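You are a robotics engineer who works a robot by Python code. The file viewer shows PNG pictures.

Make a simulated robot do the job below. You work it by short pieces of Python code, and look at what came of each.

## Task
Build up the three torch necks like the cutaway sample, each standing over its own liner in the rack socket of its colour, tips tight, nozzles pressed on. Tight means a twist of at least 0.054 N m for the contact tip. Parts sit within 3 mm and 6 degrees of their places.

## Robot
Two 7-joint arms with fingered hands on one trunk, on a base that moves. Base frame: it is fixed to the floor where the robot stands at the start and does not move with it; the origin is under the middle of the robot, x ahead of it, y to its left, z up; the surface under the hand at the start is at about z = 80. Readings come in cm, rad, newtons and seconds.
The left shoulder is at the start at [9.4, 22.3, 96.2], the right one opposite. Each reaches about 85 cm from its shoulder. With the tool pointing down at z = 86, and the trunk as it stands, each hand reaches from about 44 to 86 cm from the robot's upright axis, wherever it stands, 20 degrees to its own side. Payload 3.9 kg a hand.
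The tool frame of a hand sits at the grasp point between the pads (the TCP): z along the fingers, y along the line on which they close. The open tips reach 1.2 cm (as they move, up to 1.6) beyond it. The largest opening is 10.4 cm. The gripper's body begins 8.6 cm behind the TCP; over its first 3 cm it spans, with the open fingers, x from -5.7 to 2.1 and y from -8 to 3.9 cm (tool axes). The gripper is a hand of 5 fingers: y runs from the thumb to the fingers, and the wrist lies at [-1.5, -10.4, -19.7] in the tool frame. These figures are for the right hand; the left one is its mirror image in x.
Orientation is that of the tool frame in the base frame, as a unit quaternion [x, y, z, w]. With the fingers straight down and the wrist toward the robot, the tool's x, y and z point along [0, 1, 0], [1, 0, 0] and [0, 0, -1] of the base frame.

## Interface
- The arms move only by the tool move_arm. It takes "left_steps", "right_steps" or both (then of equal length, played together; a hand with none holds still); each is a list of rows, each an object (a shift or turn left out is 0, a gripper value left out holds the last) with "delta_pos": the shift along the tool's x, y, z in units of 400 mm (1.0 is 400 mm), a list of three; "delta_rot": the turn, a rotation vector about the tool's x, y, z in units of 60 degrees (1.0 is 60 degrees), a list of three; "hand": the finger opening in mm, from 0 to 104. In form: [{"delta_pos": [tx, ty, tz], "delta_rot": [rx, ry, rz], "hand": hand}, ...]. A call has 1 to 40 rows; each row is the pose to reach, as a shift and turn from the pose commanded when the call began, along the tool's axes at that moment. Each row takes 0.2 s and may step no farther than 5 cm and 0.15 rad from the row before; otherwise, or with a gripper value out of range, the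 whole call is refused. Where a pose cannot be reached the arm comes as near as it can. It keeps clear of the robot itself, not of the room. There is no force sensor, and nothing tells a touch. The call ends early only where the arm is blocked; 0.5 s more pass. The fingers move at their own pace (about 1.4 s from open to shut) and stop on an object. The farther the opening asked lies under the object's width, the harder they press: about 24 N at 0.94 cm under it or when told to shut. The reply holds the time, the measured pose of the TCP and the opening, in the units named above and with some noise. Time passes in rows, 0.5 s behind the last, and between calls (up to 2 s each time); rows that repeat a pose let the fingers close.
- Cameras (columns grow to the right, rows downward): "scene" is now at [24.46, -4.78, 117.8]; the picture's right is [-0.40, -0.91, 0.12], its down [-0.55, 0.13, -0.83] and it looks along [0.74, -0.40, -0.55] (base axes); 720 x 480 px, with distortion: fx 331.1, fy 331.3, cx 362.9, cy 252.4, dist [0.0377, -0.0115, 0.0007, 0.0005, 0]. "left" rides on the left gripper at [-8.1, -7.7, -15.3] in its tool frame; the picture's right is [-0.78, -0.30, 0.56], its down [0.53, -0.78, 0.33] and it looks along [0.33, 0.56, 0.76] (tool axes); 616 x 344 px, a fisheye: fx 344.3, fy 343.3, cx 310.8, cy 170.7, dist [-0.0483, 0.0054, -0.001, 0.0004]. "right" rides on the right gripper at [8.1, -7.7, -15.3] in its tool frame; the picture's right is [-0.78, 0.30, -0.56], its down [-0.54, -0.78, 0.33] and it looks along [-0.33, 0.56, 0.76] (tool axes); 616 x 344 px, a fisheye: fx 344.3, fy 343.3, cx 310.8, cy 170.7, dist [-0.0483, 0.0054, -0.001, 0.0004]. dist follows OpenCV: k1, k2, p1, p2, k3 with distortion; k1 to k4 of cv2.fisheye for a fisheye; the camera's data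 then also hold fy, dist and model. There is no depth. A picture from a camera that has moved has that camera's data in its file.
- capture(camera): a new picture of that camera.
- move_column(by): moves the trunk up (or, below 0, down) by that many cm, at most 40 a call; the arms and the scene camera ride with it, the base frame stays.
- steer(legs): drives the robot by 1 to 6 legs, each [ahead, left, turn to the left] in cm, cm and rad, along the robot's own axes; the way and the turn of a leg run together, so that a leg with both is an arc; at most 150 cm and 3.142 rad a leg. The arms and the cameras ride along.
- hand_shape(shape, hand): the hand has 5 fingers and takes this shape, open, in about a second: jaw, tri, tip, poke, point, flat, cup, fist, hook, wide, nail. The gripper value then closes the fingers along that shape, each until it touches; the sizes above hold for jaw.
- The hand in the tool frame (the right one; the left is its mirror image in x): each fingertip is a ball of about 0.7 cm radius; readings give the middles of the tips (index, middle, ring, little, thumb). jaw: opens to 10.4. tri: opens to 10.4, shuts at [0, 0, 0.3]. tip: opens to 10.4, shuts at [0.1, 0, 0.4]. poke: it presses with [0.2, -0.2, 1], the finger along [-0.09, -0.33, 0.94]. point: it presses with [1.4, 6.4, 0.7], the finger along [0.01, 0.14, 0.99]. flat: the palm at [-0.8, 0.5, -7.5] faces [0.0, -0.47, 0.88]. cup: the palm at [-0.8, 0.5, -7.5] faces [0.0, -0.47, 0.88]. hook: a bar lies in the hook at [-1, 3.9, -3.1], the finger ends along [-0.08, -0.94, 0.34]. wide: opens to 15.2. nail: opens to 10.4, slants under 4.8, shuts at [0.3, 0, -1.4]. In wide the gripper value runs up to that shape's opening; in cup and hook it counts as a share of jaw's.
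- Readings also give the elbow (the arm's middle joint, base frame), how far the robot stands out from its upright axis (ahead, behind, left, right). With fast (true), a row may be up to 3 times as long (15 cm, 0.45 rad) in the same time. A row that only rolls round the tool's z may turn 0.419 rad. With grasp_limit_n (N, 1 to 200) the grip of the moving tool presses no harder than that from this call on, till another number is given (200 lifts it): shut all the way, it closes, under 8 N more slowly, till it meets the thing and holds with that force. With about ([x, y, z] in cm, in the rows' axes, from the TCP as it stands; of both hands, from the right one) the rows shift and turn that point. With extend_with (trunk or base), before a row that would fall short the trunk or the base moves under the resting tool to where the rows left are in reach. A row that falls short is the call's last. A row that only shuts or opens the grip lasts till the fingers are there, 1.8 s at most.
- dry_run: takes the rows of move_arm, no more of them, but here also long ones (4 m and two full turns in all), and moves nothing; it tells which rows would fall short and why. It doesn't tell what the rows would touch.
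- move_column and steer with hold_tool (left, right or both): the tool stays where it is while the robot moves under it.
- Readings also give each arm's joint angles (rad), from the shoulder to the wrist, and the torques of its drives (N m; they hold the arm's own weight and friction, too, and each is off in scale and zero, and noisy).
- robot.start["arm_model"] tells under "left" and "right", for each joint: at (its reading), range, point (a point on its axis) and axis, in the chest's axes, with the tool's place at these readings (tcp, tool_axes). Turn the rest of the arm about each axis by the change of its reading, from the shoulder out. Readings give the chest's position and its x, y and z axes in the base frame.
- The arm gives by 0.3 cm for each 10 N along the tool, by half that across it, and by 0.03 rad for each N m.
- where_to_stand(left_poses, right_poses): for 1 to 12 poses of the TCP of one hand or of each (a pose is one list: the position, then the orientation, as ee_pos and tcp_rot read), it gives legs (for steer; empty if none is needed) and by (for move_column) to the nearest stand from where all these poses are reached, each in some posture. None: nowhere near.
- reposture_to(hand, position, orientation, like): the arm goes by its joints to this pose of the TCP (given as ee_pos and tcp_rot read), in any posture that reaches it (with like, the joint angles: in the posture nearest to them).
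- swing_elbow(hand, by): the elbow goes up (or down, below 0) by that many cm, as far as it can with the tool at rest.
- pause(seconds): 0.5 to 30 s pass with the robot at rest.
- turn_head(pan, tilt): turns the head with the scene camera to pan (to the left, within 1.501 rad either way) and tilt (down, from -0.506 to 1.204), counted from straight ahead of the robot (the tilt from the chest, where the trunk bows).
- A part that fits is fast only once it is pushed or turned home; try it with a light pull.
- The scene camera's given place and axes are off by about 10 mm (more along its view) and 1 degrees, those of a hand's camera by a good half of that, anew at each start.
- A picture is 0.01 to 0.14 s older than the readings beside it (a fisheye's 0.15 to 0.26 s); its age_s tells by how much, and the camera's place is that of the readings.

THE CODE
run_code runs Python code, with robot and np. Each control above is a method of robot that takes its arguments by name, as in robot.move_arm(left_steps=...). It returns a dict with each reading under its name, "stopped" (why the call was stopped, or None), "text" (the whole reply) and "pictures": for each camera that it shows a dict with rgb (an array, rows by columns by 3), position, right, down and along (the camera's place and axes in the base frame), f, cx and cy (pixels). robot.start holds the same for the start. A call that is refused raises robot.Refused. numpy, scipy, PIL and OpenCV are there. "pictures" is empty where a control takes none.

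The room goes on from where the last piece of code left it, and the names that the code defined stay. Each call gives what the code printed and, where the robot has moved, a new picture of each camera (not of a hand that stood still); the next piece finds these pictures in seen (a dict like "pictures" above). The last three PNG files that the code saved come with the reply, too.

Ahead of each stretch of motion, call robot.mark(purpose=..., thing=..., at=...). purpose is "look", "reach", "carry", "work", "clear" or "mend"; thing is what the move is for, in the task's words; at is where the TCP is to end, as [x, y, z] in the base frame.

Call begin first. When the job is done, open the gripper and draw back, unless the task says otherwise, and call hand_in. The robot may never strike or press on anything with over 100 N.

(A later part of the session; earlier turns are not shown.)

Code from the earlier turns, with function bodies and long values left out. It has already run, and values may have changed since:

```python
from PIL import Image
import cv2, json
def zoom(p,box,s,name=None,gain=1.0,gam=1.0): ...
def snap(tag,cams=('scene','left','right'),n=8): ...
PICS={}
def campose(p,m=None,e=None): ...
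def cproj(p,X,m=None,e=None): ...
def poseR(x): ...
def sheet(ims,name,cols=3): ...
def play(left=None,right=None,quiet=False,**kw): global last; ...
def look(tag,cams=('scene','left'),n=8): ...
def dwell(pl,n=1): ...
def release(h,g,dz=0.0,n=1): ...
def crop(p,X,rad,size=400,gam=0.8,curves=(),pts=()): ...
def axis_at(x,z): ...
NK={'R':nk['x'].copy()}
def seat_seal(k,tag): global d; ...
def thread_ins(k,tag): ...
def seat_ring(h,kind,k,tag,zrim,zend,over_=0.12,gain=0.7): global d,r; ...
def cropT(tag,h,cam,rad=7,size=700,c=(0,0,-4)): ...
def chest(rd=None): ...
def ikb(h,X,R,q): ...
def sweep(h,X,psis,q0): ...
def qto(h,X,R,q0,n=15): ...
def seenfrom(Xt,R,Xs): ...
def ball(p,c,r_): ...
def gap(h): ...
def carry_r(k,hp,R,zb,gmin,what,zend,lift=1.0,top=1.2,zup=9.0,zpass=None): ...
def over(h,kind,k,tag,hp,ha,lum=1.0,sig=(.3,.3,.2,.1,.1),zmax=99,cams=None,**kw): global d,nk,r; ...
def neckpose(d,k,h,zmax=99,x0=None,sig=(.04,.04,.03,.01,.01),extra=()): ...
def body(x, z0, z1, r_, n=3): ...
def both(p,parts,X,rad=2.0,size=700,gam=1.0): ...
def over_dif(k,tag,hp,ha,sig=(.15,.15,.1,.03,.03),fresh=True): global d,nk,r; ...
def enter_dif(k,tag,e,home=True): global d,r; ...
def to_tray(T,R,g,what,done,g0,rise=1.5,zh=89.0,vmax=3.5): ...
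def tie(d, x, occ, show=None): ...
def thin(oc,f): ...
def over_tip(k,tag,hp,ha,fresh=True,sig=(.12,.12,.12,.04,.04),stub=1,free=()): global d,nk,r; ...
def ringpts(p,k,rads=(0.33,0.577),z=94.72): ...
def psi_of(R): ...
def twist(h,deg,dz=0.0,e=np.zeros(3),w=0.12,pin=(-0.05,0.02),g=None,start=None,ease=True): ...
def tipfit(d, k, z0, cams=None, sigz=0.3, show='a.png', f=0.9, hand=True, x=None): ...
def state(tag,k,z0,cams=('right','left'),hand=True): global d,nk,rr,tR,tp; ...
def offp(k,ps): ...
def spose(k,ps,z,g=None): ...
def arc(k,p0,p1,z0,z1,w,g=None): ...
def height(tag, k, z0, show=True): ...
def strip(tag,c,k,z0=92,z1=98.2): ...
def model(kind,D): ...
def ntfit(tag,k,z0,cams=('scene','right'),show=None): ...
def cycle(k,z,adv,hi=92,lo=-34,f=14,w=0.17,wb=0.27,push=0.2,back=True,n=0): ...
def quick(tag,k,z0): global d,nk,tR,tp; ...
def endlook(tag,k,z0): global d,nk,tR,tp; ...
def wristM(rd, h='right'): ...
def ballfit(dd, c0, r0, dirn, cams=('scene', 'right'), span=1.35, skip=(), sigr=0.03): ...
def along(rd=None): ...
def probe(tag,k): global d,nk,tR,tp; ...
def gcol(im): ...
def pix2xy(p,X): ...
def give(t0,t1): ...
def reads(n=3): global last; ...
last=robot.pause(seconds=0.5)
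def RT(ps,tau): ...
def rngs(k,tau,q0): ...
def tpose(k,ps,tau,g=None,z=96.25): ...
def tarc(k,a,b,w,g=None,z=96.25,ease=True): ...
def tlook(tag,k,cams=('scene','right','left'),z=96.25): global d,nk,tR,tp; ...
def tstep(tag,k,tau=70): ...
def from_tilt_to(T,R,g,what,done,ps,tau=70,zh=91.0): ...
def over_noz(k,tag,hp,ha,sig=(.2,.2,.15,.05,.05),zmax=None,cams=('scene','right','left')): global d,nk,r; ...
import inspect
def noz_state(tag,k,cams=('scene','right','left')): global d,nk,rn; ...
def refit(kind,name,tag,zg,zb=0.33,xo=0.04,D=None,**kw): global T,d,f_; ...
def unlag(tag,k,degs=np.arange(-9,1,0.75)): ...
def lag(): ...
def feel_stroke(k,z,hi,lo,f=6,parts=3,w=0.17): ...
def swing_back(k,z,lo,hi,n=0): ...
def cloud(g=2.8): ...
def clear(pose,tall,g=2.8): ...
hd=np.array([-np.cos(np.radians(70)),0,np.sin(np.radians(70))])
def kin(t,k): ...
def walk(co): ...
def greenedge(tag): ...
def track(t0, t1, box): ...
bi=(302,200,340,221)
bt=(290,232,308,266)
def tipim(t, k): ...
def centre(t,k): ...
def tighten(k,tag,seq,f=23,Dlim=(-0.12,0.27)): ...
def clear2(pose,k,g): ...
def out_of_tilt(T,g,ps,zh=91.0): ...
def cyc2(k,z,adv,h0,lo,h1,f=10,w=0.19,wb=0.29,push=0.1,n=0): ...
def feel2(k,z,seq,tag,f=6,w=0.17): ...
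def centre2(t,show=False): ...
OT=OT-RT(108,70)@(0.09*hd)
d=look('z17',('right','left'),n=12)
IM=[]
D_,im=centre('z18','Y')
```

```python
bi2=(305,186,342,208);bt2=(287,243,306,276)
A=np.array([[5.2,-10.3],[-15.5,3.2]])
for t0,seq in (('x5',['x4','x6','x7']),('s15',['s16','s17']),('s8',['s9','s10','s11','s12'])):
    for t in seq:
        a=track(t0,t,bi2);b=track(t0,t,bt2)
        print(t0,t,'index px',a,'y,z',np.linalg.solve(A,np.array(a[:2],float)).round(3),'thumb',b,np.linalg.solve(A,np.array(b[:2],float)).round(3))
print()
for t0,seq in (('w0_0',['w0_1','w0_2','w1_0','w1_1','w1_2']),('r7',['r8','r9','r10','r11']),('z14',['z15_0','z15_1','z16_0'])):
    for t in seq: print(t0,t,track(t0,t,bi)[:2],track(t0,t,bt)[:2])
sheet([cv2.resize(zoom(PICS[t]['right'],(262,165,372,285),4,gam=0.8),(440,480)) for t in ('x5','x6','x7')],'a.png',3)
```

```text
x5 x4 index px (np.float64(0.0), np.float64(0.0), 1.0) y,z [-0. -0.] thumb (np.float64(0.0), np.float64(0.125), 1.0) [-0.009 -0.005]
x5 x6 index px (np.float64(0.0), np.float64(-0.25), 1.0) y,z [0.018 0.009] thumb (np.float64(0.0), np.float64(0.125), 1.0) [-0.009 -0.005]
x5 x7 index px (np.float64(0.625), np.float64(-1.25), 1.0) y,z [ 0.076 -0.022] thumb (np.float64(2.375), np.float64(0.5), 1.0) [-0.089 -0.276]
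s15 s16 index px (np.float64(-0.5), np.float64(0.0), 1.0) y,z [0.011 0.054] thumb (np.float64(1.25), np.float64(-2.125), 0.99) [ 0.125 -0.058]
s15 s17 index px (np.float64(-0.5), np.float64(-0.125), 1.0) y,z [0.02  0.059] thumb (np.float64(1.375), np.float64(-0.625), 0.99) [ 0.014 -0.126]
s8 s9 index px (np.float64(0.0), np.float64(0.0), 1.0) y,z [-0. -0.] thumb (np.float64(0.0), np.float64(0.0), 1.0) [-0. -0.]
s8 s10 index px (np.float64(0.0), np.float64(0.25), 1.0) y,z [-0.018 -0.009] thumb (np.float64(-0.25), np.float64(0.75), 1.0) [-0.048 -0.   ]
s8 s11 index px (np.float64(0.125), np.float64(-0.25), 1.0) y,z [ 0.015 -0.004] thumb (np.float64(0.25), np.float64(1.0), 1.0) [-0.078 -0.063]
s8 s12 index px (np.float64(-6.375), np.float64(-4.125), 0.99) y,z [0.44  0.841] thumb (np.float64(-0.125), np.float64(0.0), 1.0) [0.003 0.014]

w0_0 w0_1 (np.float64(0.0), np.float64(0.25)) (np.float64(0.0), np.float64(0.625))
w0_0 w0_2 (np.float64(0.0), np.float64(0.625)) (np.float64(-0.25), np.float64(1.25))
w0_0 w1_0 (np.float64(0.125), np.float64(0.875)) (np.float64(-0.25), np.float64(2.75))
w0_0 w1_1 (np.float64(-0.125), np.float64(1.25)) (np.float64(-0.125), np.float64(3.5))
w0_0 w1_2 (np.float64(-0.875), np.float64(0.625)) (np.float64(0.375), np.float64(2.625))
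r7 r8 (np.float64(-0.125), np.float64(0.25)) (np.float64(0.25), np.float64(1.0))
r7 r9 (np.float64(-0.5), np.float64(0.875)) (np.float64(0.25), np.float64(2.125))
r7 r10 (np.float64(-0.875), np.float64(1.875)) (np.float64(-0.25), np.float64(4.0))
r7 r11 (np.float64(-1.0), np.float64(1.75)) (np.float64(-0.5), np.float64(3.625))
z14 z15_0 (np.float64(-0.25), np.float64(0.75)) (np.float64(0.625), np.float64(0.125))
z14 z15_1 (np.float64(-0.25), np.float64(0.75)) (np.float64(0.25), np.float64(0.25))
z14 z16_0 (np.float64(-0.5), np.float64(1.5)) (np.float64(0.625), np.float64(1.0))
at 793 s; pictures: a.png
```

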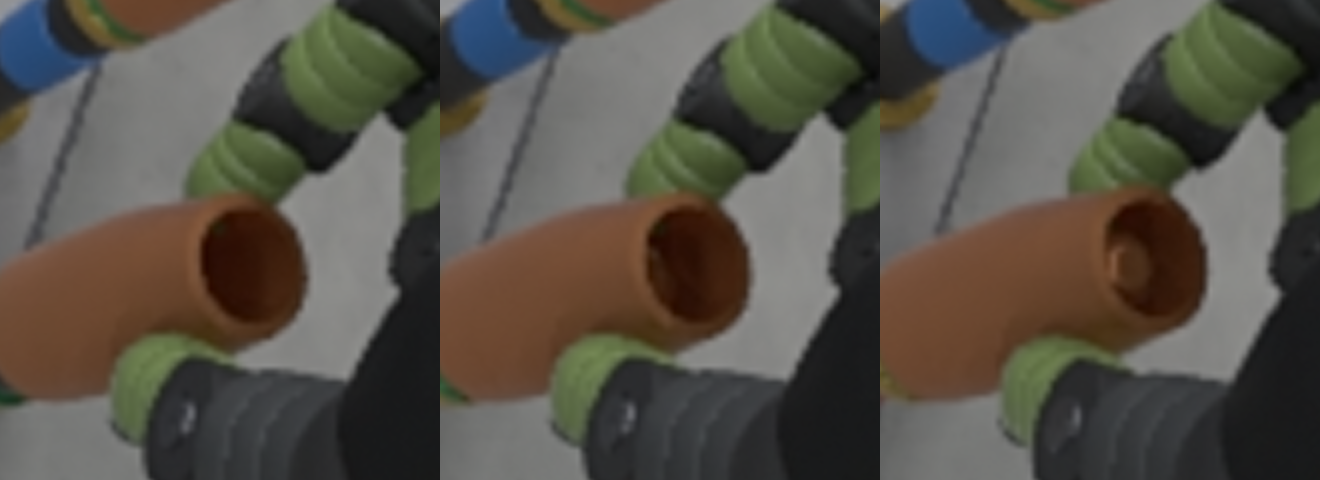

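```python
psn=tighten('Y','z19',[108,108,98,88],Dlim=(-0.17,0.3))
print([centre2(t) for t in PICS if t.startswith('z19_')])
```

```text
z19_0 right n 41 0 med 0.39 err [ 0.02  0.01 -0.1 ] [-0.2  0.7 -1.6]
z19_0 left n 79 5 med 0.29 err [ 0.01 -0.03  0.03] [ 1.1 -0.4 -0.7]
z19_0 neck [82.311 -4.1   81.787] lean [-0.011  0.005] tip origin 93.950 [96, 70] [0.25, 0.33]
off [-0.153  0.171  0.17 ] tip in hand [0.173 0.142 0.229] tips [0.1, 1.04, 0.38] [-0.01, -0.8, 0.18] M [-0.75  -2.732  2.134]
   along the lag line: index 0.32 thumb 0.17 tip 0.16 gap 1.84 psi 108 along 0.585 lean [-0.011  0.005]
z19_0 tip px [312.8 234.1] D 0.44 index -3.53 thumb -3.09 gap 0.4 px [3] [0.01]
halt at 108
[(np.float64(-12.87), np.float64(-3.53), np.float64(-3.09), np.float64(-0.22), np.float64(0.014))]
at 794 s; pictures: scene, a.png
```

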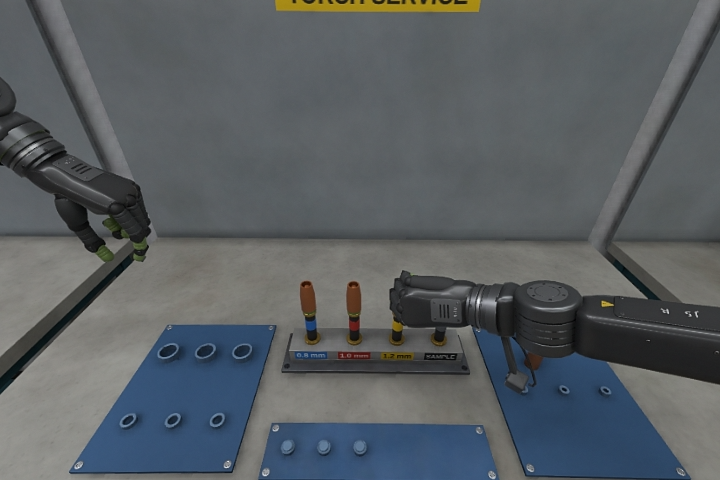

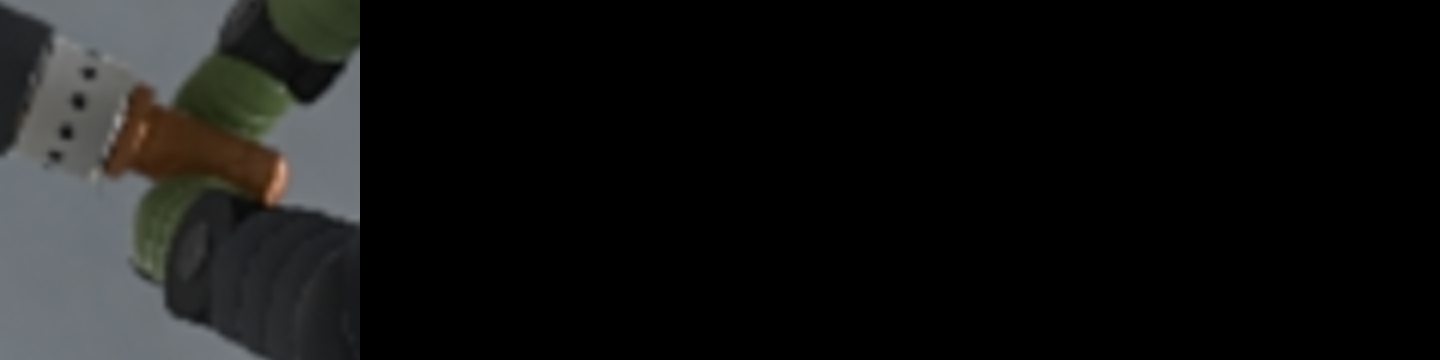

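```python
def tighten2(k,tag,seq,f=23,Elim=(-0.36,0.25)):
    IM=[]
    for i in range(len(seq)-1):
        play(right=dwell(tarc(k,(seq[i],70),(seq[i+1],70),0.1,ease=False),1),grasp_limit_n=f,quiet=True)
        t=tag+'_%d'%i;snap(t,('right',),8);c_=centre2(t);IM.append(cv2.resize(zoom(PICS[t]['right'],(262,190,352,280),4,gam=0.8),(360,360)))
        print(seq[i+1],'edge %.2f index %.2f thumb %.2f E %.2f'%c_[:4],'gap',round(gap('right'),2),last['right_fingertips'][0],last['right_fingertips'][4])
        if not Elim[0]<c_[3]<Elim[1] or gap('right')<1.6 or last['stopped']: print('halt');break
    sheet(IM,'a.png',4);return seq[i+1]
psn=tighten2('Y','z20',[108,98,88,78])
```

```text
98 edge -12.78 index -3.29 thumb -2.83 E -0.24 gap 1.69 [0.19, 0.84, 0.38] [0.01, -0.85, 0.2]
88 edge -12.90 index -0.32 thumb -9.61 E 0.01 gap 0.85 [0.18, 0.5, 0.17] [0.08, -0.35, 0.09]
halt
at 796 s; pictures: scene, right, a.png
```

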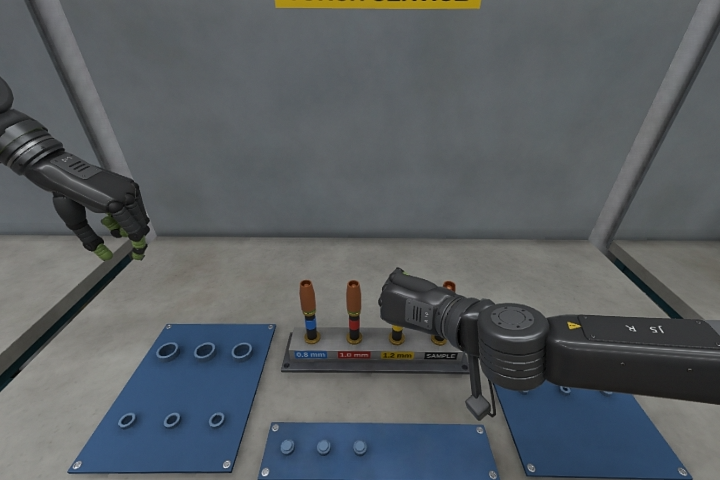

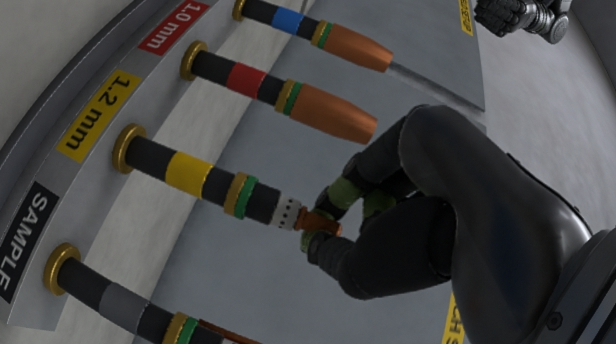

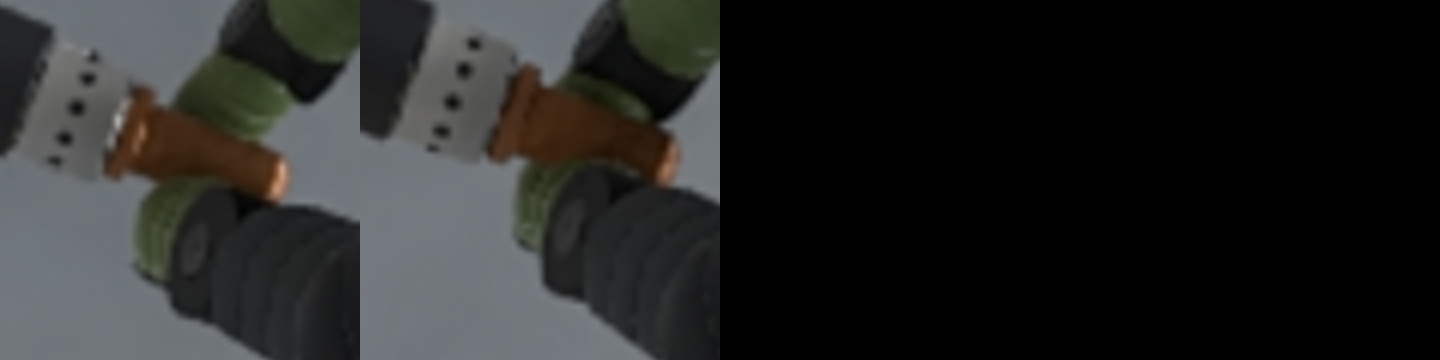

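```python
src=inspect.getsource(centre2).replace("np.arange(-16,16.01,0.1)","np.arange(-22,16.01,0.1)").replace("nn<-12.5","nn<-17.5").replace("nn>-13","nn>-18").replace("(nn>-5)&(nn<-1)","(nn>-6)&(nn<-2.5)")
exec(src)
for t in ['r7','v7','v10','v11','v14','w0_0','z12','z13','z14','z18','z19_0','z20_0']: print(t,[float(x_) for x_ in centre2(t)])
OT=OT+RT(108,70)@(0.08*hd+np.array([0,-0.08,0]))
robot.mark(purpose="mend",thing="regrip the yellow neck's contact tip",at=list(tpose('Y',108,70)[0]))
play(right=dwell(release('right',20)+tarc('Y',(88,70),(108,70),0.12,20),3))
d=look('z21',('right','left'),n=12);kin('z21','Y');nk=ntfit('z21','Y',93.95,cams=('right','left'));print(tipim('z21','Y')[0])
IM=[crop(d[c],axis_at(NK['Y'],95.8),2.6,450,gam=0.8) for c in ('right','left')]+[crop(PICS['z17']['left'],axis_at(NK['Y'],95.8),2.6,450,gam=0.8)];sheet(IM,'a.png',3)
```

```text
r7 [-8.56, 0.0, 0.0, -0.08, 0.052]
v7 [-8.93, -3.73, -1.0, 0.2, 0.014]
v10 [-10.46, -2.25, 1.36, -0.28, 0.071]
v11 [-11.69, -2.36, -1.14, -0.27, 0.037]
v14 [-9.02, -2.06, 2.37, -0.16, 0.072]
w0_0 [-10.7, -1.11, -0.86, -0.24, 0.05]
z12 [-10.29, -1.69, 1.26, -0.29, 0.064]
z13 [-10.59, -6.17, 0.0, 0.07, 0.049]
z14 [-9.88, -5.31, -1.44, 0.21, 0.033]
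z18 [-11.56, -4.22, 0.35, -0.23, 0.074]
z19_0 [-13.41, -3.53, -3.09, -0.29, 0.048]
z20_0 [-13.21, -3.29, -2.83, -0.3, 0.053]
right n 8 t 798.2 at [82.07 -4.01 96.43] err [-0.02  0.32  0.11] [-0.006 -0.003 -0.003] w 1.84 tips [0.16, 1.71, 0.46] [0.0, -1.83, 0.35] q [ 1.77  0.86 -1.92  1.89  0.05 -0.04  0.15] chest 111.56
z21 right n 35 0 med 0.39 err [-0.03  0.01  0.02] [-1.4  1.1  1.7]
z21 left n 79 5 med 0.29 err [ 0.06 -0.03  0.16] [ 0.1 -1.6 -0.3]
z21 kinematic [ 0.02 -0.    0.3 ] 0.28 | vision [ 0.   -0.05  0.34] 0.32
z21 neck [82.262 -4.077 81.749] lean [0.005 0.003] tip origin 94.090 [137, 83] [0.21, 0.34]
[313.277 234.476]
at 798 s; pictures: scene, right, a.png
```

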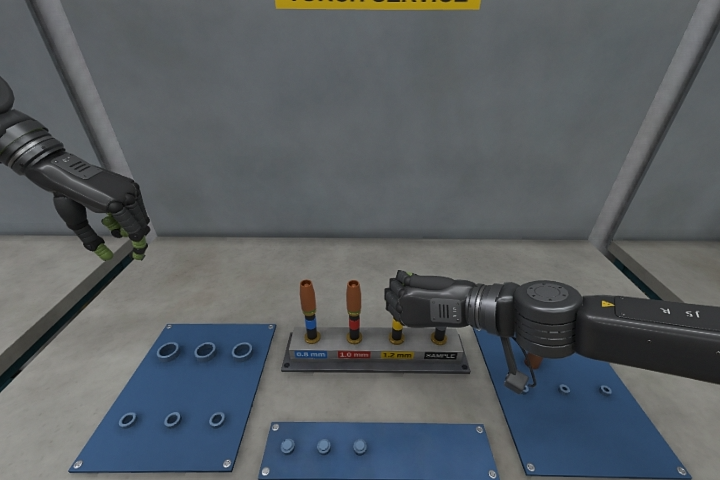

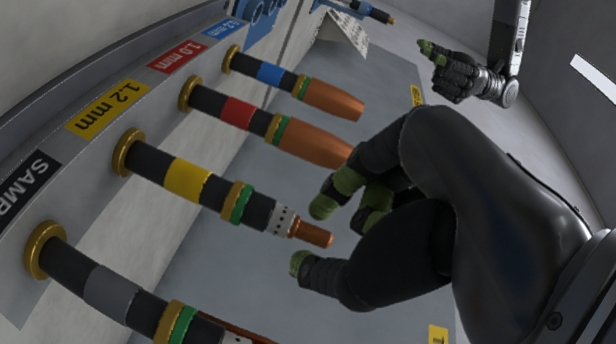

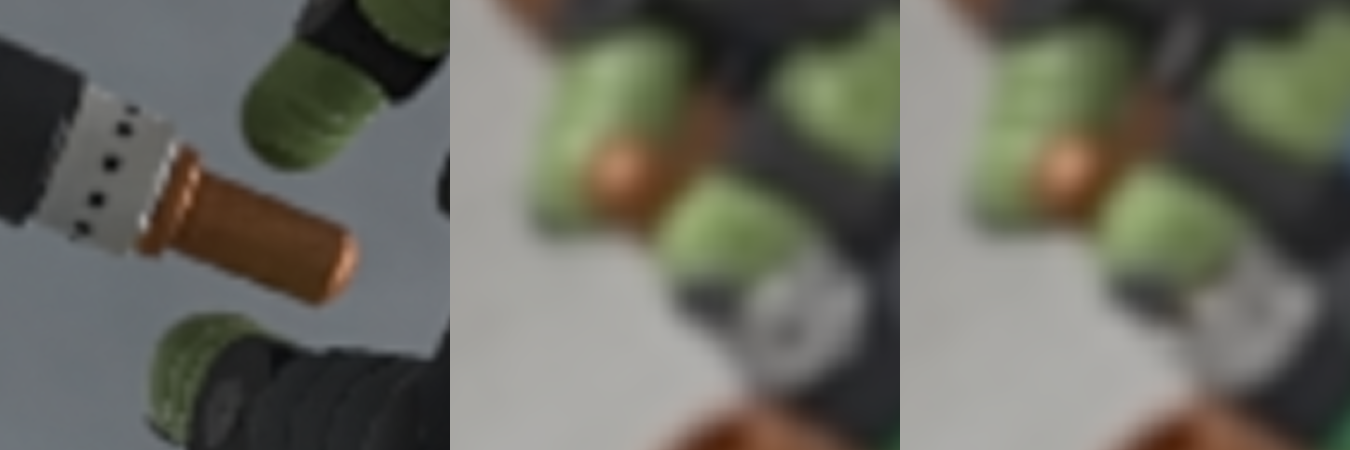

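```python
OT=OT+RT(108,70)@(0.10*hd)
play(right=dwell([tpose('Y',108,70)],1)+[tpose('Y',108,70,0)]+[tpose('Y',108,70)]*2,grasp_limit_n=6)
IM=[];im,_=tstep('z22','Y');IM.append(im);kin('z22','Y');D_,im=centre('z22','Y');IM.append(cv2.resize(im,(450,450)));print([float(x_) for x_ in centre2('z22')])
IM.append(cv2.resize(zoom(PICS['v14']['right'],(262,190,352,280),5,gam=0.8),(450,450)));sheet(IM,'a.png',3)
```

```text
right n 5 t 800.3 at [81.87 -4.24 96.32] err [-0.13  0.12 -0.  ] [-0.003 -0.002 -0.003] w 0.41 tips [0.16, 1.02, 0.36] [0.03, -0.98, 0.32] q [ 1.77  0.86 -1.92  1.89  0.05 -0.04  0.15] chest 111.56
z22 right n 40 0 med 0.28 err [-0.01  0.05  0.  ] [ 1.  -0.7 -0.8]
z22 left n 79 5 med 0.27 err [ 0.06 -0.03  0.17] [ 0.1 -1.5 -0.5]
z22 neck [82.314 -4.061 81.78 ] lean [-0.009  0.001] tip origin 94.049 [114, 71] [0.3, 0.32]
off [-0.117  0.177  0.07 ] tip in hand [0.017 0.034 0.362] tips [0.16, 1.02, 0.36] [0.03, -0.98, 0.32] M [-0.647 -2.464  1.906]
   along the lag line: index 0.28 thumb 0.29 tip 0.33 gap 2.00 psi 108 along 0.514 lean [-0.009  0.001]
z22 kinematic [-0.04  0.01  0.48] 0.46 | vision [-0.02 -0.03  0.48] 0.46
z22 tip px [313.2 233.5] D 0.05 index -2.75 thumb 0.32 gap 3.1 px [5] [0.08]
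[-9.89, -2.75, 0.32, -0.09, 0.038]
at 800 s; pictures: scene, right, a.png
```

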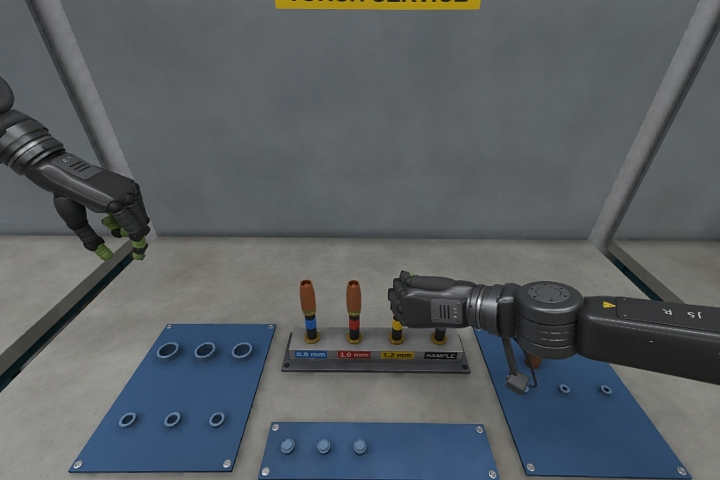

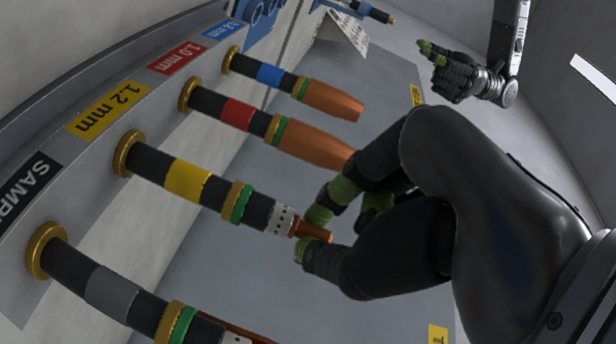

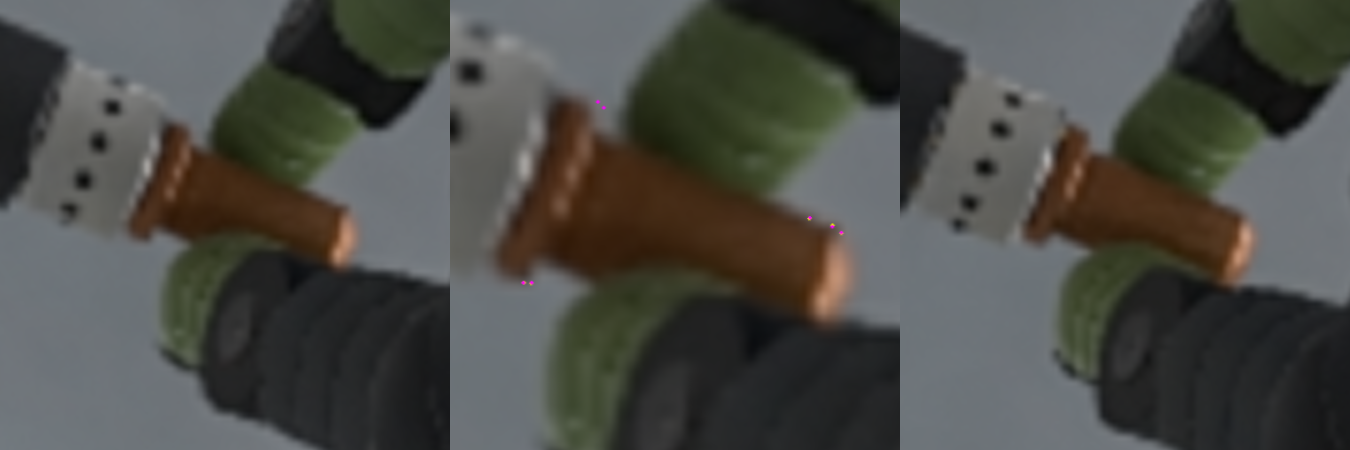

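```python
robot.mark(purpose="work",thing="tighten the yellow neck's contact tip",at=list(tpose('Y',59,70)[0]))
play(right=[tpose('Y',108,70,0)]+[tpose('Y',108,70)]*2,grasp_limit_n=23,quiet=True)
snap('z23',('right',),8);c_=centre2('z23');print([float(x_) for x_ in c_],gap('right'))
if -0.26<c_[3]<0.12: psn=tighten2('Y','z24',[108,98,88,78])
```

```text
[-8.7, -0.92, -0.61, 0.01, 0.01] 1.8599999999999999
98 edge -8.21 index -0.65 thumb 0.07 E 0.01 gap 1.86 [0.08, 0.88, 0.32] [0.03, -0.98, 0.32]
88 edge -6.37 index -0.38 thumb 0.89 E 0.19 gap 1.77 [0.2, 0.79, 0.35] [0.03, -0.98, 0.32]
78 edge -5.83 index -0.21 thumb 0.69 E 0.27 gap 1.79 [0.1, 0.81, 0.33] [0.03, -0.98, 0.32]
halt
at 803 s; pictures: scene, right, a.png
```

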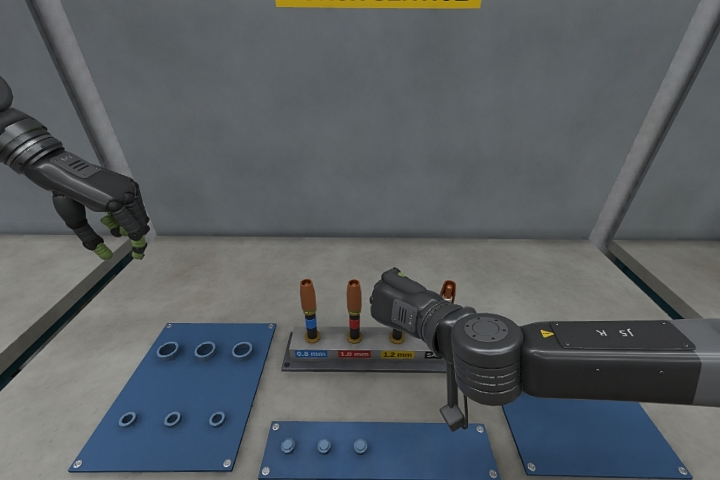

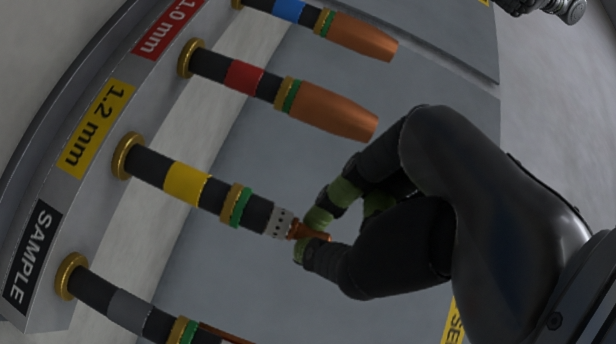

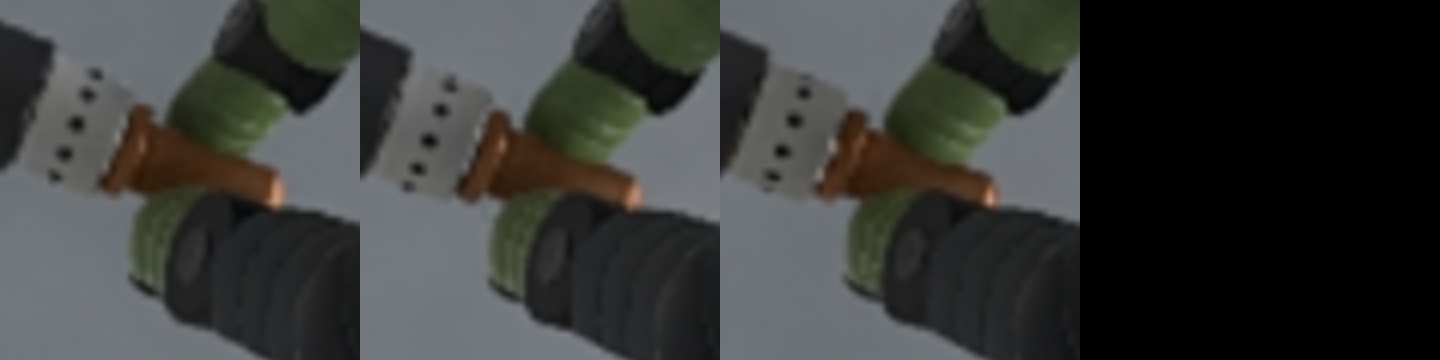

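```python
robot.mark(purpose="work",thing="tighten the yellow neck's contact tip",at=list(tpose('Y',59,70)[0]))
OT=OT-RT(108,70)@(0.02*hd)
play(right=dwell(release('right',18)+tarc('Y',(78,70),(108,70),0.125,18),2))
d=look('z25',('right','left'),n=12);kin('z25','Y');print(tipim('z25','Y')[0])
play(right=[tpose('Y',108,70,0)]+[tpose('Y',108,70)]*2,grasp_limit_n=6)
IM=[];im,_=tstep('z26','Y');IM.append(im);kin('z26','Y');D_,im=centre('z26','Y');IM.append(cv2.resize(im,(450,450)));print([float(x_) for x_ in centre2('z26')])
IM.append(cv2.resize(zoom(PICS['v14']['right'],(262,190,352,280),5,gam=0.8),(450,450)));sheet(IM,'a.png',3)
```

```text
right n 9 t 806.0 at [81.8  -4.18 96.32] err [-0.22  0.17 -0.  ] [-0.008 -0.     0.002] w 1.96 tips [0.02, 1.67, 0.39] [0.07, -1.7, 0.29] q [ 1.78  0.86 -1.92  1.89  0.08 -0.03  0.13] chest 111.39
z25 right n 35 0 med 0.58 err [-0.05  0.12 -0.06] [ 4.8 -3.1 -4.7]
z25 left n 79 5 med 0.30 err [ 0.04 -0.    0.09] [ 0.7 -1.  -2.3]
z25 kinematic [-0.03  0.04  0.45] 0.44 | vision [-0.    0.01  0.44] 0.42
[313.433 234.269]
right n 3 t 807.5 at [81.78 -4.14 96.34] err [-0.24  0.22  0.02] [-0.008 -0.     0.002] w 0.64 tips [0.18, 0.84, 0.43] [-0.02, -1.22, 0.33] q [ 1.78  0.86 -1.92  1.89  0.08 -0.04  0.13] chest 111.39
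z26 right n 39 0 med 0.45 err [-0.01  0.06  0.02] [ 0.1  0.  -0.3]
z26 left n 79 5 med 0.29 err [0.04 0.02 0.1 ] [ 0.7 -0.6 -2.2]
z26 neck [82.302 -4.071 81.777] lean [ 0.002 -0.005] tip origin 93.850 [100, 68] [0.21, 0.36]
off [-0.14   0.194  0.107] tip in hand [ 0.018 -0.13   0.474] tips [0.18, 0.84, 0.43] [-0.02, -1.22, 0.33] M [-0.583 -3.129  2.408]
   along the lag line: index 0.34 thumb 0.32 tip 0.44 gap 2.06 psi 108 along 0.656 lean [ 0.002 -0.005]
z26 kinematic [-0.01  0.    0.49] 0.46 | vision [ 0.01 -0.05  0.49] 0.45
z26 tip px [311.3 236.4] D 0.11 index 0.05 thumb 3.41 gap 3.4 px [7] [0.12]
[-6.44, 0.05, 3.41, -0.02, 0.046]
at 808 s; pictures: scene, right, a.png
```

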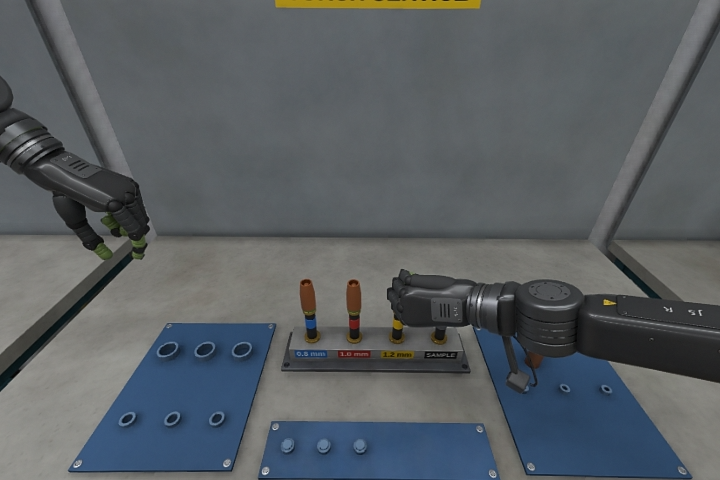

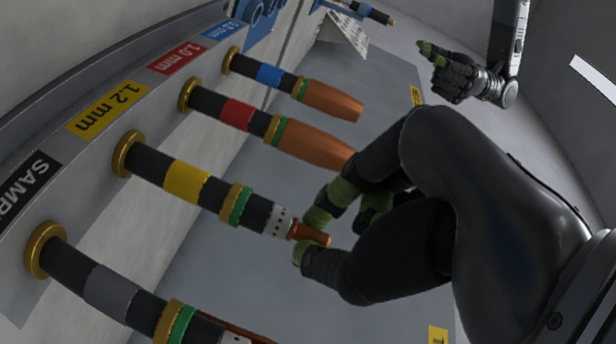

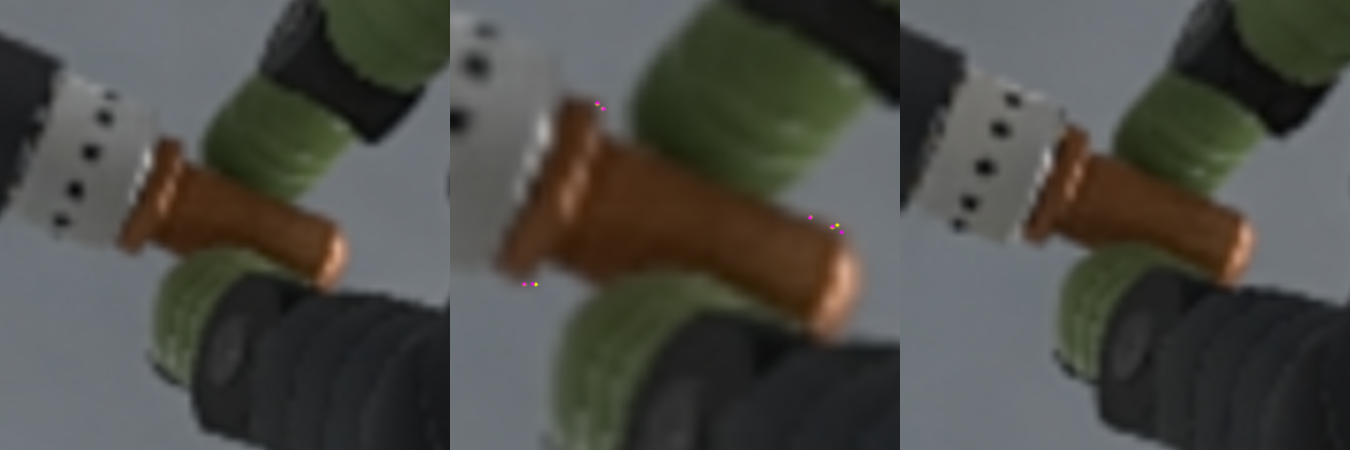

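```python
def retry(tag,k,dal,ps=108):
    global OT
    OT=OT+RT(ps,70)@(dal*hd)
    play(right=release('right',15)+dwell([tpose(k,ps,70)],1),quiet=True)
    look(tag+'o',('right',),n=12);kin(tag+'o',k)
    play(right=[tpose(k,ps,70,0)]+[tpose(k,ps,70)]*2,grasp_limit_n=6,quiet=True)
    IM=[];im,_=tstep(tag,k);IM.append(im);kin(tag,k);D_,im=centre(tag,k);IM.append(cv2.resize(im,(450,450)));print([float(x_) for x_ in centre2(tag)])
    IM.append(cv2.resize(zoom(PICS['v14']['right'],(262,190,352,280),5,gam=0.8),(450,450)));sheet(IM,'a.png',3)
retry('z27','Y',-0.05)
```

```text
z27o right n 39 0 med 0.46 err [-0.03  0.04  0.02] [ 0.1  0.2 -0.4]
z27o kinematic [-0.04  0.02  0.45] 0.44 | vision [-0.02 -0.03  0.47] 0.45
z27 right n 43 0 med 0.42 err [-0.02  0.03  0.01] [ 0.6  0.  -0.4]
z27 left n 79 5 med 0.29 err [0.04 0.01 0.09] [ 0.7 -0.7 -2.4]
z27 neck [82.298 -4.086 81.762] lean [-0.    -0.003] tip origin 93.746 [102, 69] [0.29, 0.33]
off [-0.197  0.163  0.065] tip in hand [-0.016 -0.088  0.443] tips [0.06, 0.84, 0.45] [0.05, -1.22, 0.29] M [-0.565 -2.952  2.287]
   along the lag line: index 0.40 thumb 0.26 tip 0.42 gap 2.06 psi 108 along 0.632 lean [-0.    -0.003]
z27 kinematic [-0.05 -0.01  0.47] 0.46 | vision [-0.03 -0.04  0.49] 0.47
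z27 tip px [312.1 235.8] D 0.01 index 0.36 thumb 2.87 gap 2.5 px [7] [0.15]
[-7.49, 0.36, 2.87, -0.15, 0.044]
at 811 s; pictures: scene, right, a.png
```

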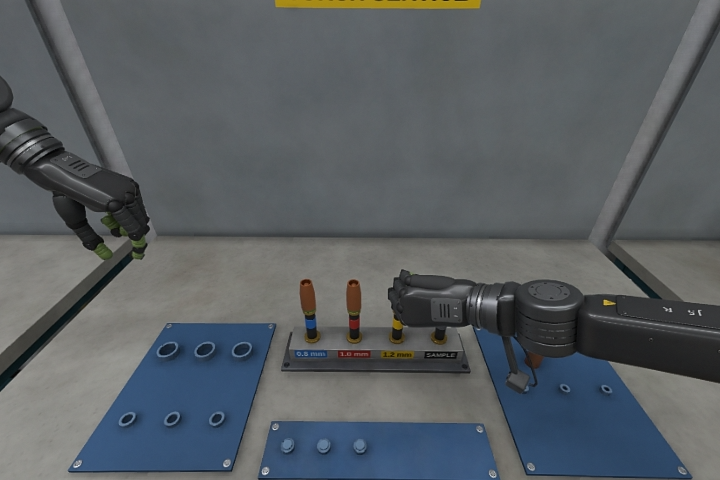

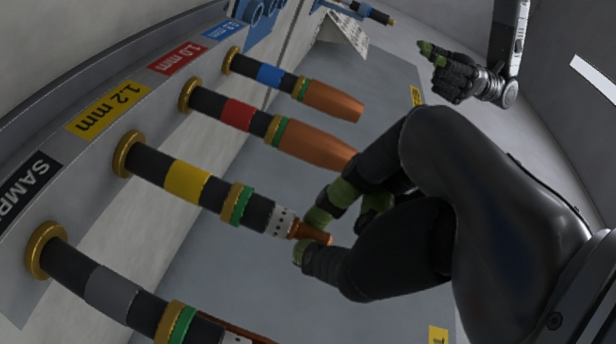

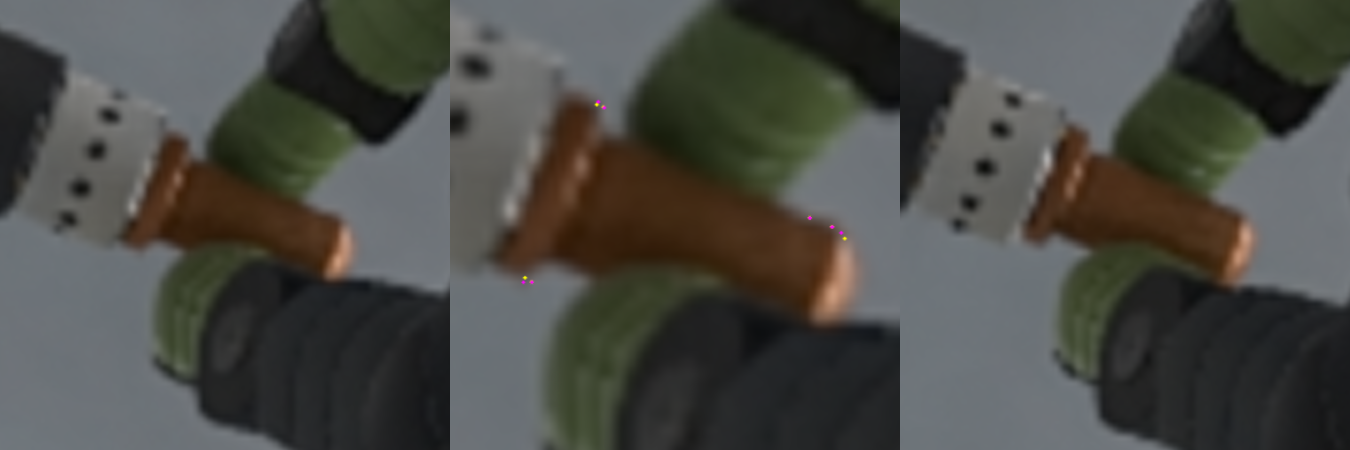

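```python
play(right=[tpose('Y',108,70,0)]+[tpose('Y',108,70)]*2,grasp_limit_n=23,quiet=True)
snap('z28',('right',),8);c_=centre2('z28');print([float(x_) for x_ in c_],gap('right'))
if -0.25<c_[3]<-0.03: psn=tighten2('Y','z29',[108,98,88,78],Elim=(-0.33,0.15))
else: Image.fromarray(zoom(PICS['z28']['right'],(262,190,352,280),5,gam=0.8)).save('a.png')
```

```text
[-8.21, 0.52, -0.38, -0.04, 0.011] 1.92
98 edge -7.89 index 1.12 thumb -0.04 E -0.06 gap 1.83 [0.13, 0.85, 0.41] [0.0, -0.98, 0.24]
88 edge -6.91 index 1.52 thumb 0.84 E -0.01 gap 1.61 [0.12, 0.6, 0.4] [0.02, -1.01, 0.31]
78 edge -4.90 index 2.39 thumb 2.03 E 0.12 gap 1.64 [0.06, 0.63, 0.4] [0.02, -1.01, 0.31]
at 815 s; pictures: scene, right, a.png
```

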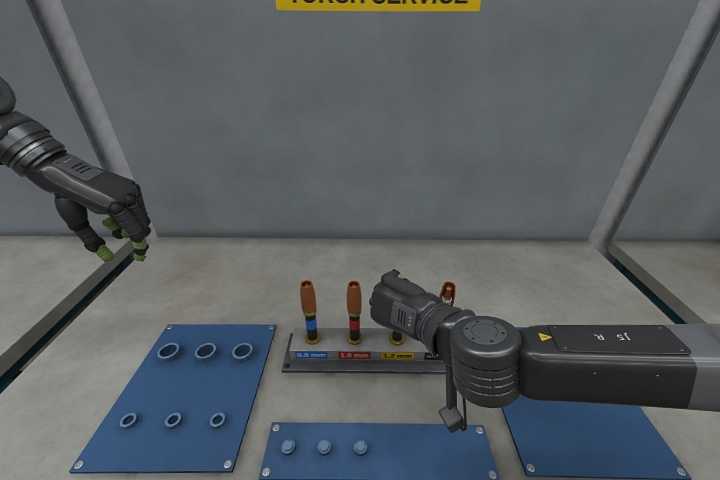

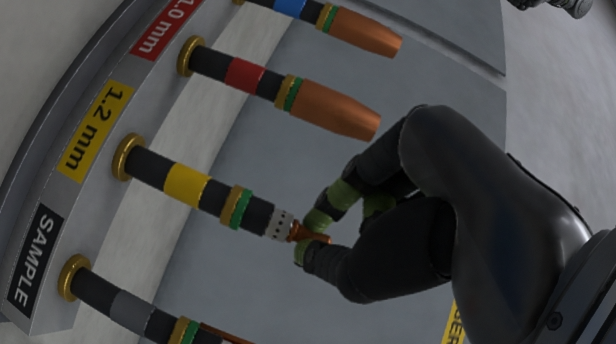

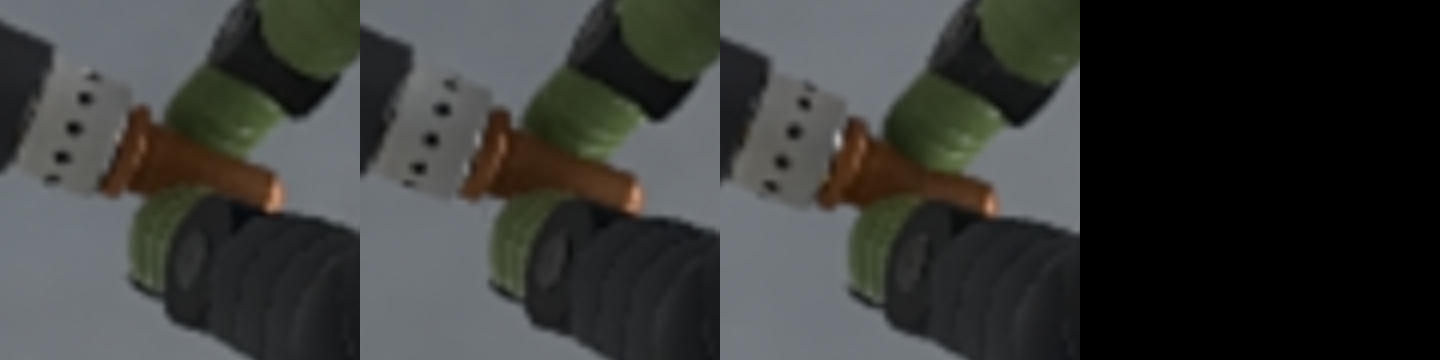

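```python
psn=tighten2('Y','z30',[78,71],Elim=(-0.33,0.2))
```

```text
71 edge -2.17 index 8.82 thumb -9.70 E 0.87 gap 1.06 [0.15, 0.42, 0.18] [0.09, -0.64, 0.29]
halt
at 816 s; pictures: scene, right, a.png
```

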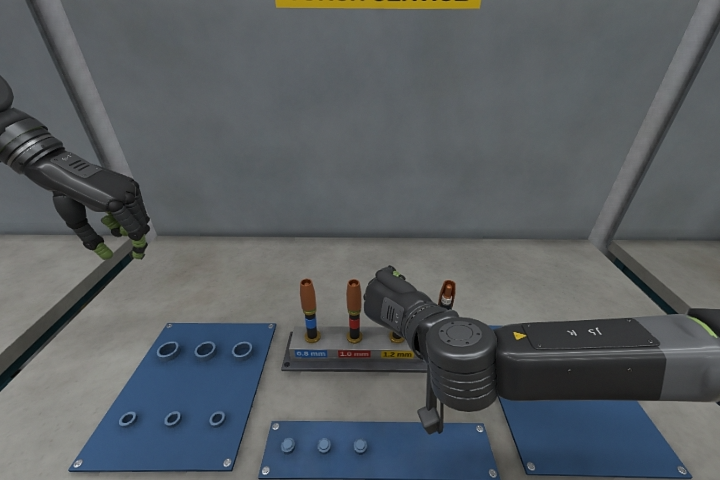

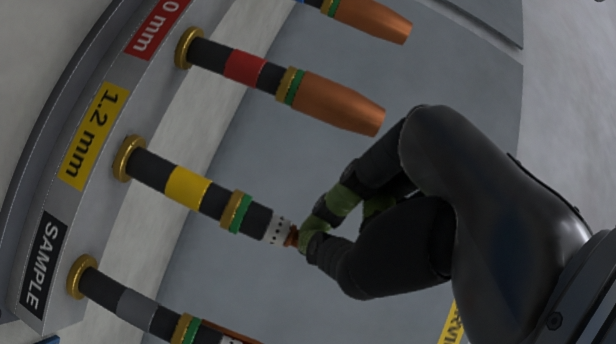

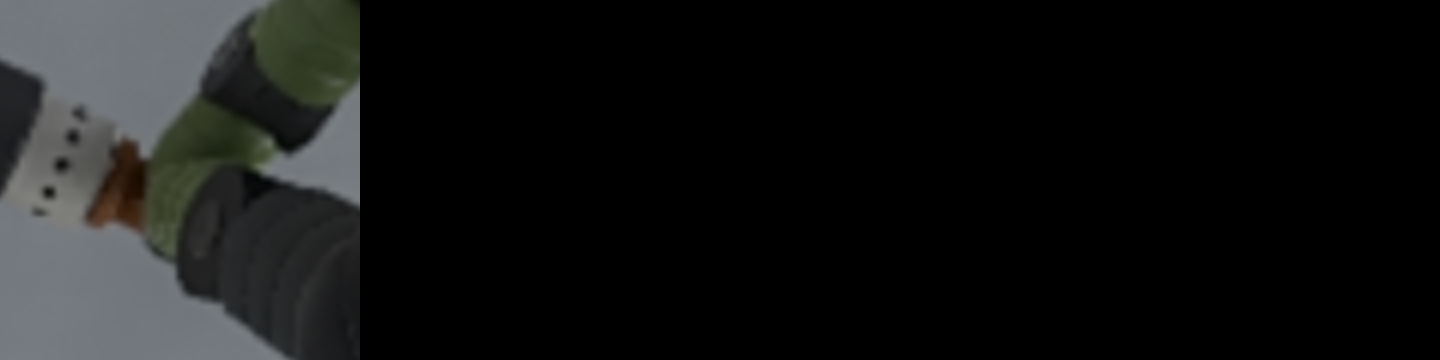

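```python
def unroll(t,k,z0=95.3,z1=97.0,s=60):
    p=PICS[t]['right'];q,f1=tipim(t,k);x=f1['x'];c_,_=campose(p);a0=np.arctan2(c_[1]-x[1],c_[0]-x[0])
    an=a0+np.radians(np.arange(-80,80.1,1.0));zs=np.arange(3.1,1.3,-1/s);Rm=poseR(x)
    G_=x[:3]+(np.stack([0.49*np.cos(an)[None]*np.ones((len(zs),1)),0.49*np.sin(an)[None]*np.ones((len(zs),1)),zs[:,None]*np.ones((1,len(an)))],-1).reshape(-1,3))@Rm.T
    px=cproj(p,G_).astype(np.float32);im=cv2.remap(p['rgb'].astype(np.float32),px[:,0].reshape(len(zs),-1),px[:,1].reshape(len(zs),-1),cv2.INTER_CUBIC)
    return im[...,0]
ts=[('z11','Y'),('z17','Y'),('z21','Y'),('z25','Y'),('v0','R'),('v3','R'),('v9','R'),('v13','R')]
Us=[unroll(*a) for a in ts];m_=np.mean(Us,0)
rowsI=[np.hstack([np.clip((u_/u_[:,40:120].mean()-1)*400+128,0,255) for u_ in Us]),np.hstack([np.clip((u_/u_[:,40:120].mean()-m_/m_[:,40:120].mean())*1200+128,0,255) for u_ in Us])]
Image.fromarray(np.vstack(rowsI).astype(np.uint8)).resize((1288,432)).save('a.png')
```

```text
at 816 s; pictures: a.png
```

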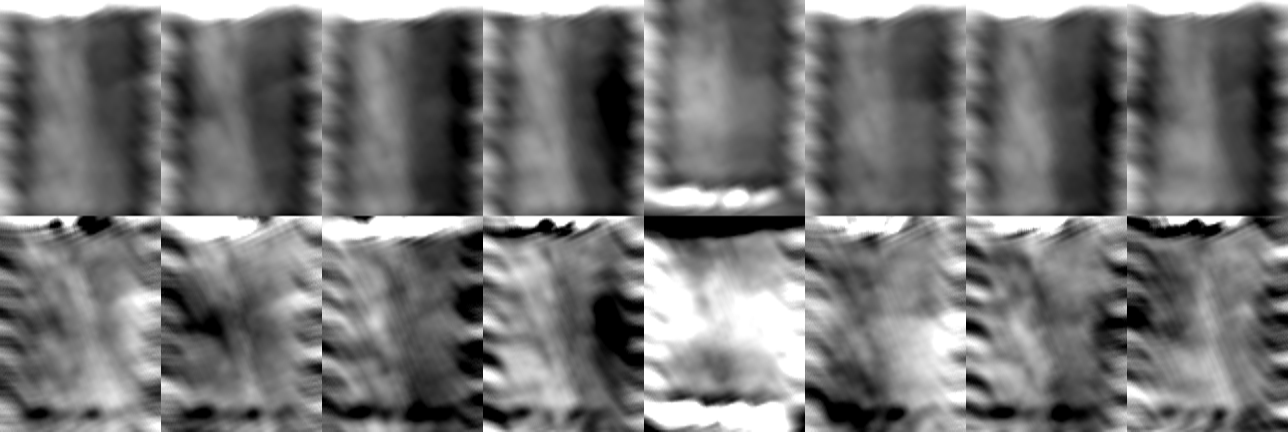

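```python
def TE(t): c_=centre2(t);print(t,'thumb-edge %.2f index-edge %.2f E %.2f'%(c_[2]-c_[0],c_[1]-c_[0],c_[3]),'gap',round(gap('right'),2));return c_[2]-c_[0]
robot.mark(purpose="mend",thing="regrip the yellow neck's contact tip",at=list(tpose('Y',108,70)[0]))
OT=OT-RT(108,70)@(0.07*hd)
play(right=dwell(release('right',18)+tarc('Y',(71,70),(108,70),0.125,18),3))
d=look('z31',('right','left'),n=12);kin('z31','Y');print(tipim('z31','Y')[0]);nk=ntfit('z31','Y',93.95,cams=('right','left'))
play(right=[tpose('Y',108,70,0)]+[tpose('Y',108,70)]*2,grasp_limit_n=6)
snap('z32',('right',),8);TE('z32')
sheet([cv2.resize(zoom(PICS[t]['right'],(262,190,352,280),5,gam=0.8),(450,450)) for t in ('z32','v14','z27')],'a.png',3)
```

```text
right n 11 t 818.6 at [81.89 -4.02 96.49] err [-0.24  0.29  0.17] [-0.002 -0.001 -0.005] w 1.99 tips [0.13, 1.57, 0.39] [-0.02, -1.64, 0.34] q [ 1.78  0.86 -1.92  1.89  0.1  -0.04  0.11] chest 111.35
z31 right n 37 0 med 0.31 err [0.03 0.08 0.04] [-0.5  0.   0.2]
z31 left n 79 5 med 0.29 err [0.04 0.   0.09] [ 0.8 -1.  -2.5]
z31 kinematic [-0.01  0.04  0.43] 0.41 | vision [ 0.05 -0.03  0.4 ] 0.36
[313.033 234.951]
z31 neck [82.275 -4.092 81.761] lean [ 0.002 -0.001] tip origin 93.922 [115, 68] [0.22, 0.35]
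right n 3 t 820.5 at [81.89 -4.01 96.5 ] err [-0.24  0.3   0.18] [-0.002 -0.001 -0.005] w 0.7 tips [0.04, 1.16, 0.43] [0.0, -1.03, 0.36] q [ 1.78  0.86 -1.92  1.89  0.1  -0.04  0.11] chest 111.35
z32 thumb-edge 11.10 index-edge 6.18 E -0.09 gap 2.19
at 821 s; pictures: scene, right, a.png
```

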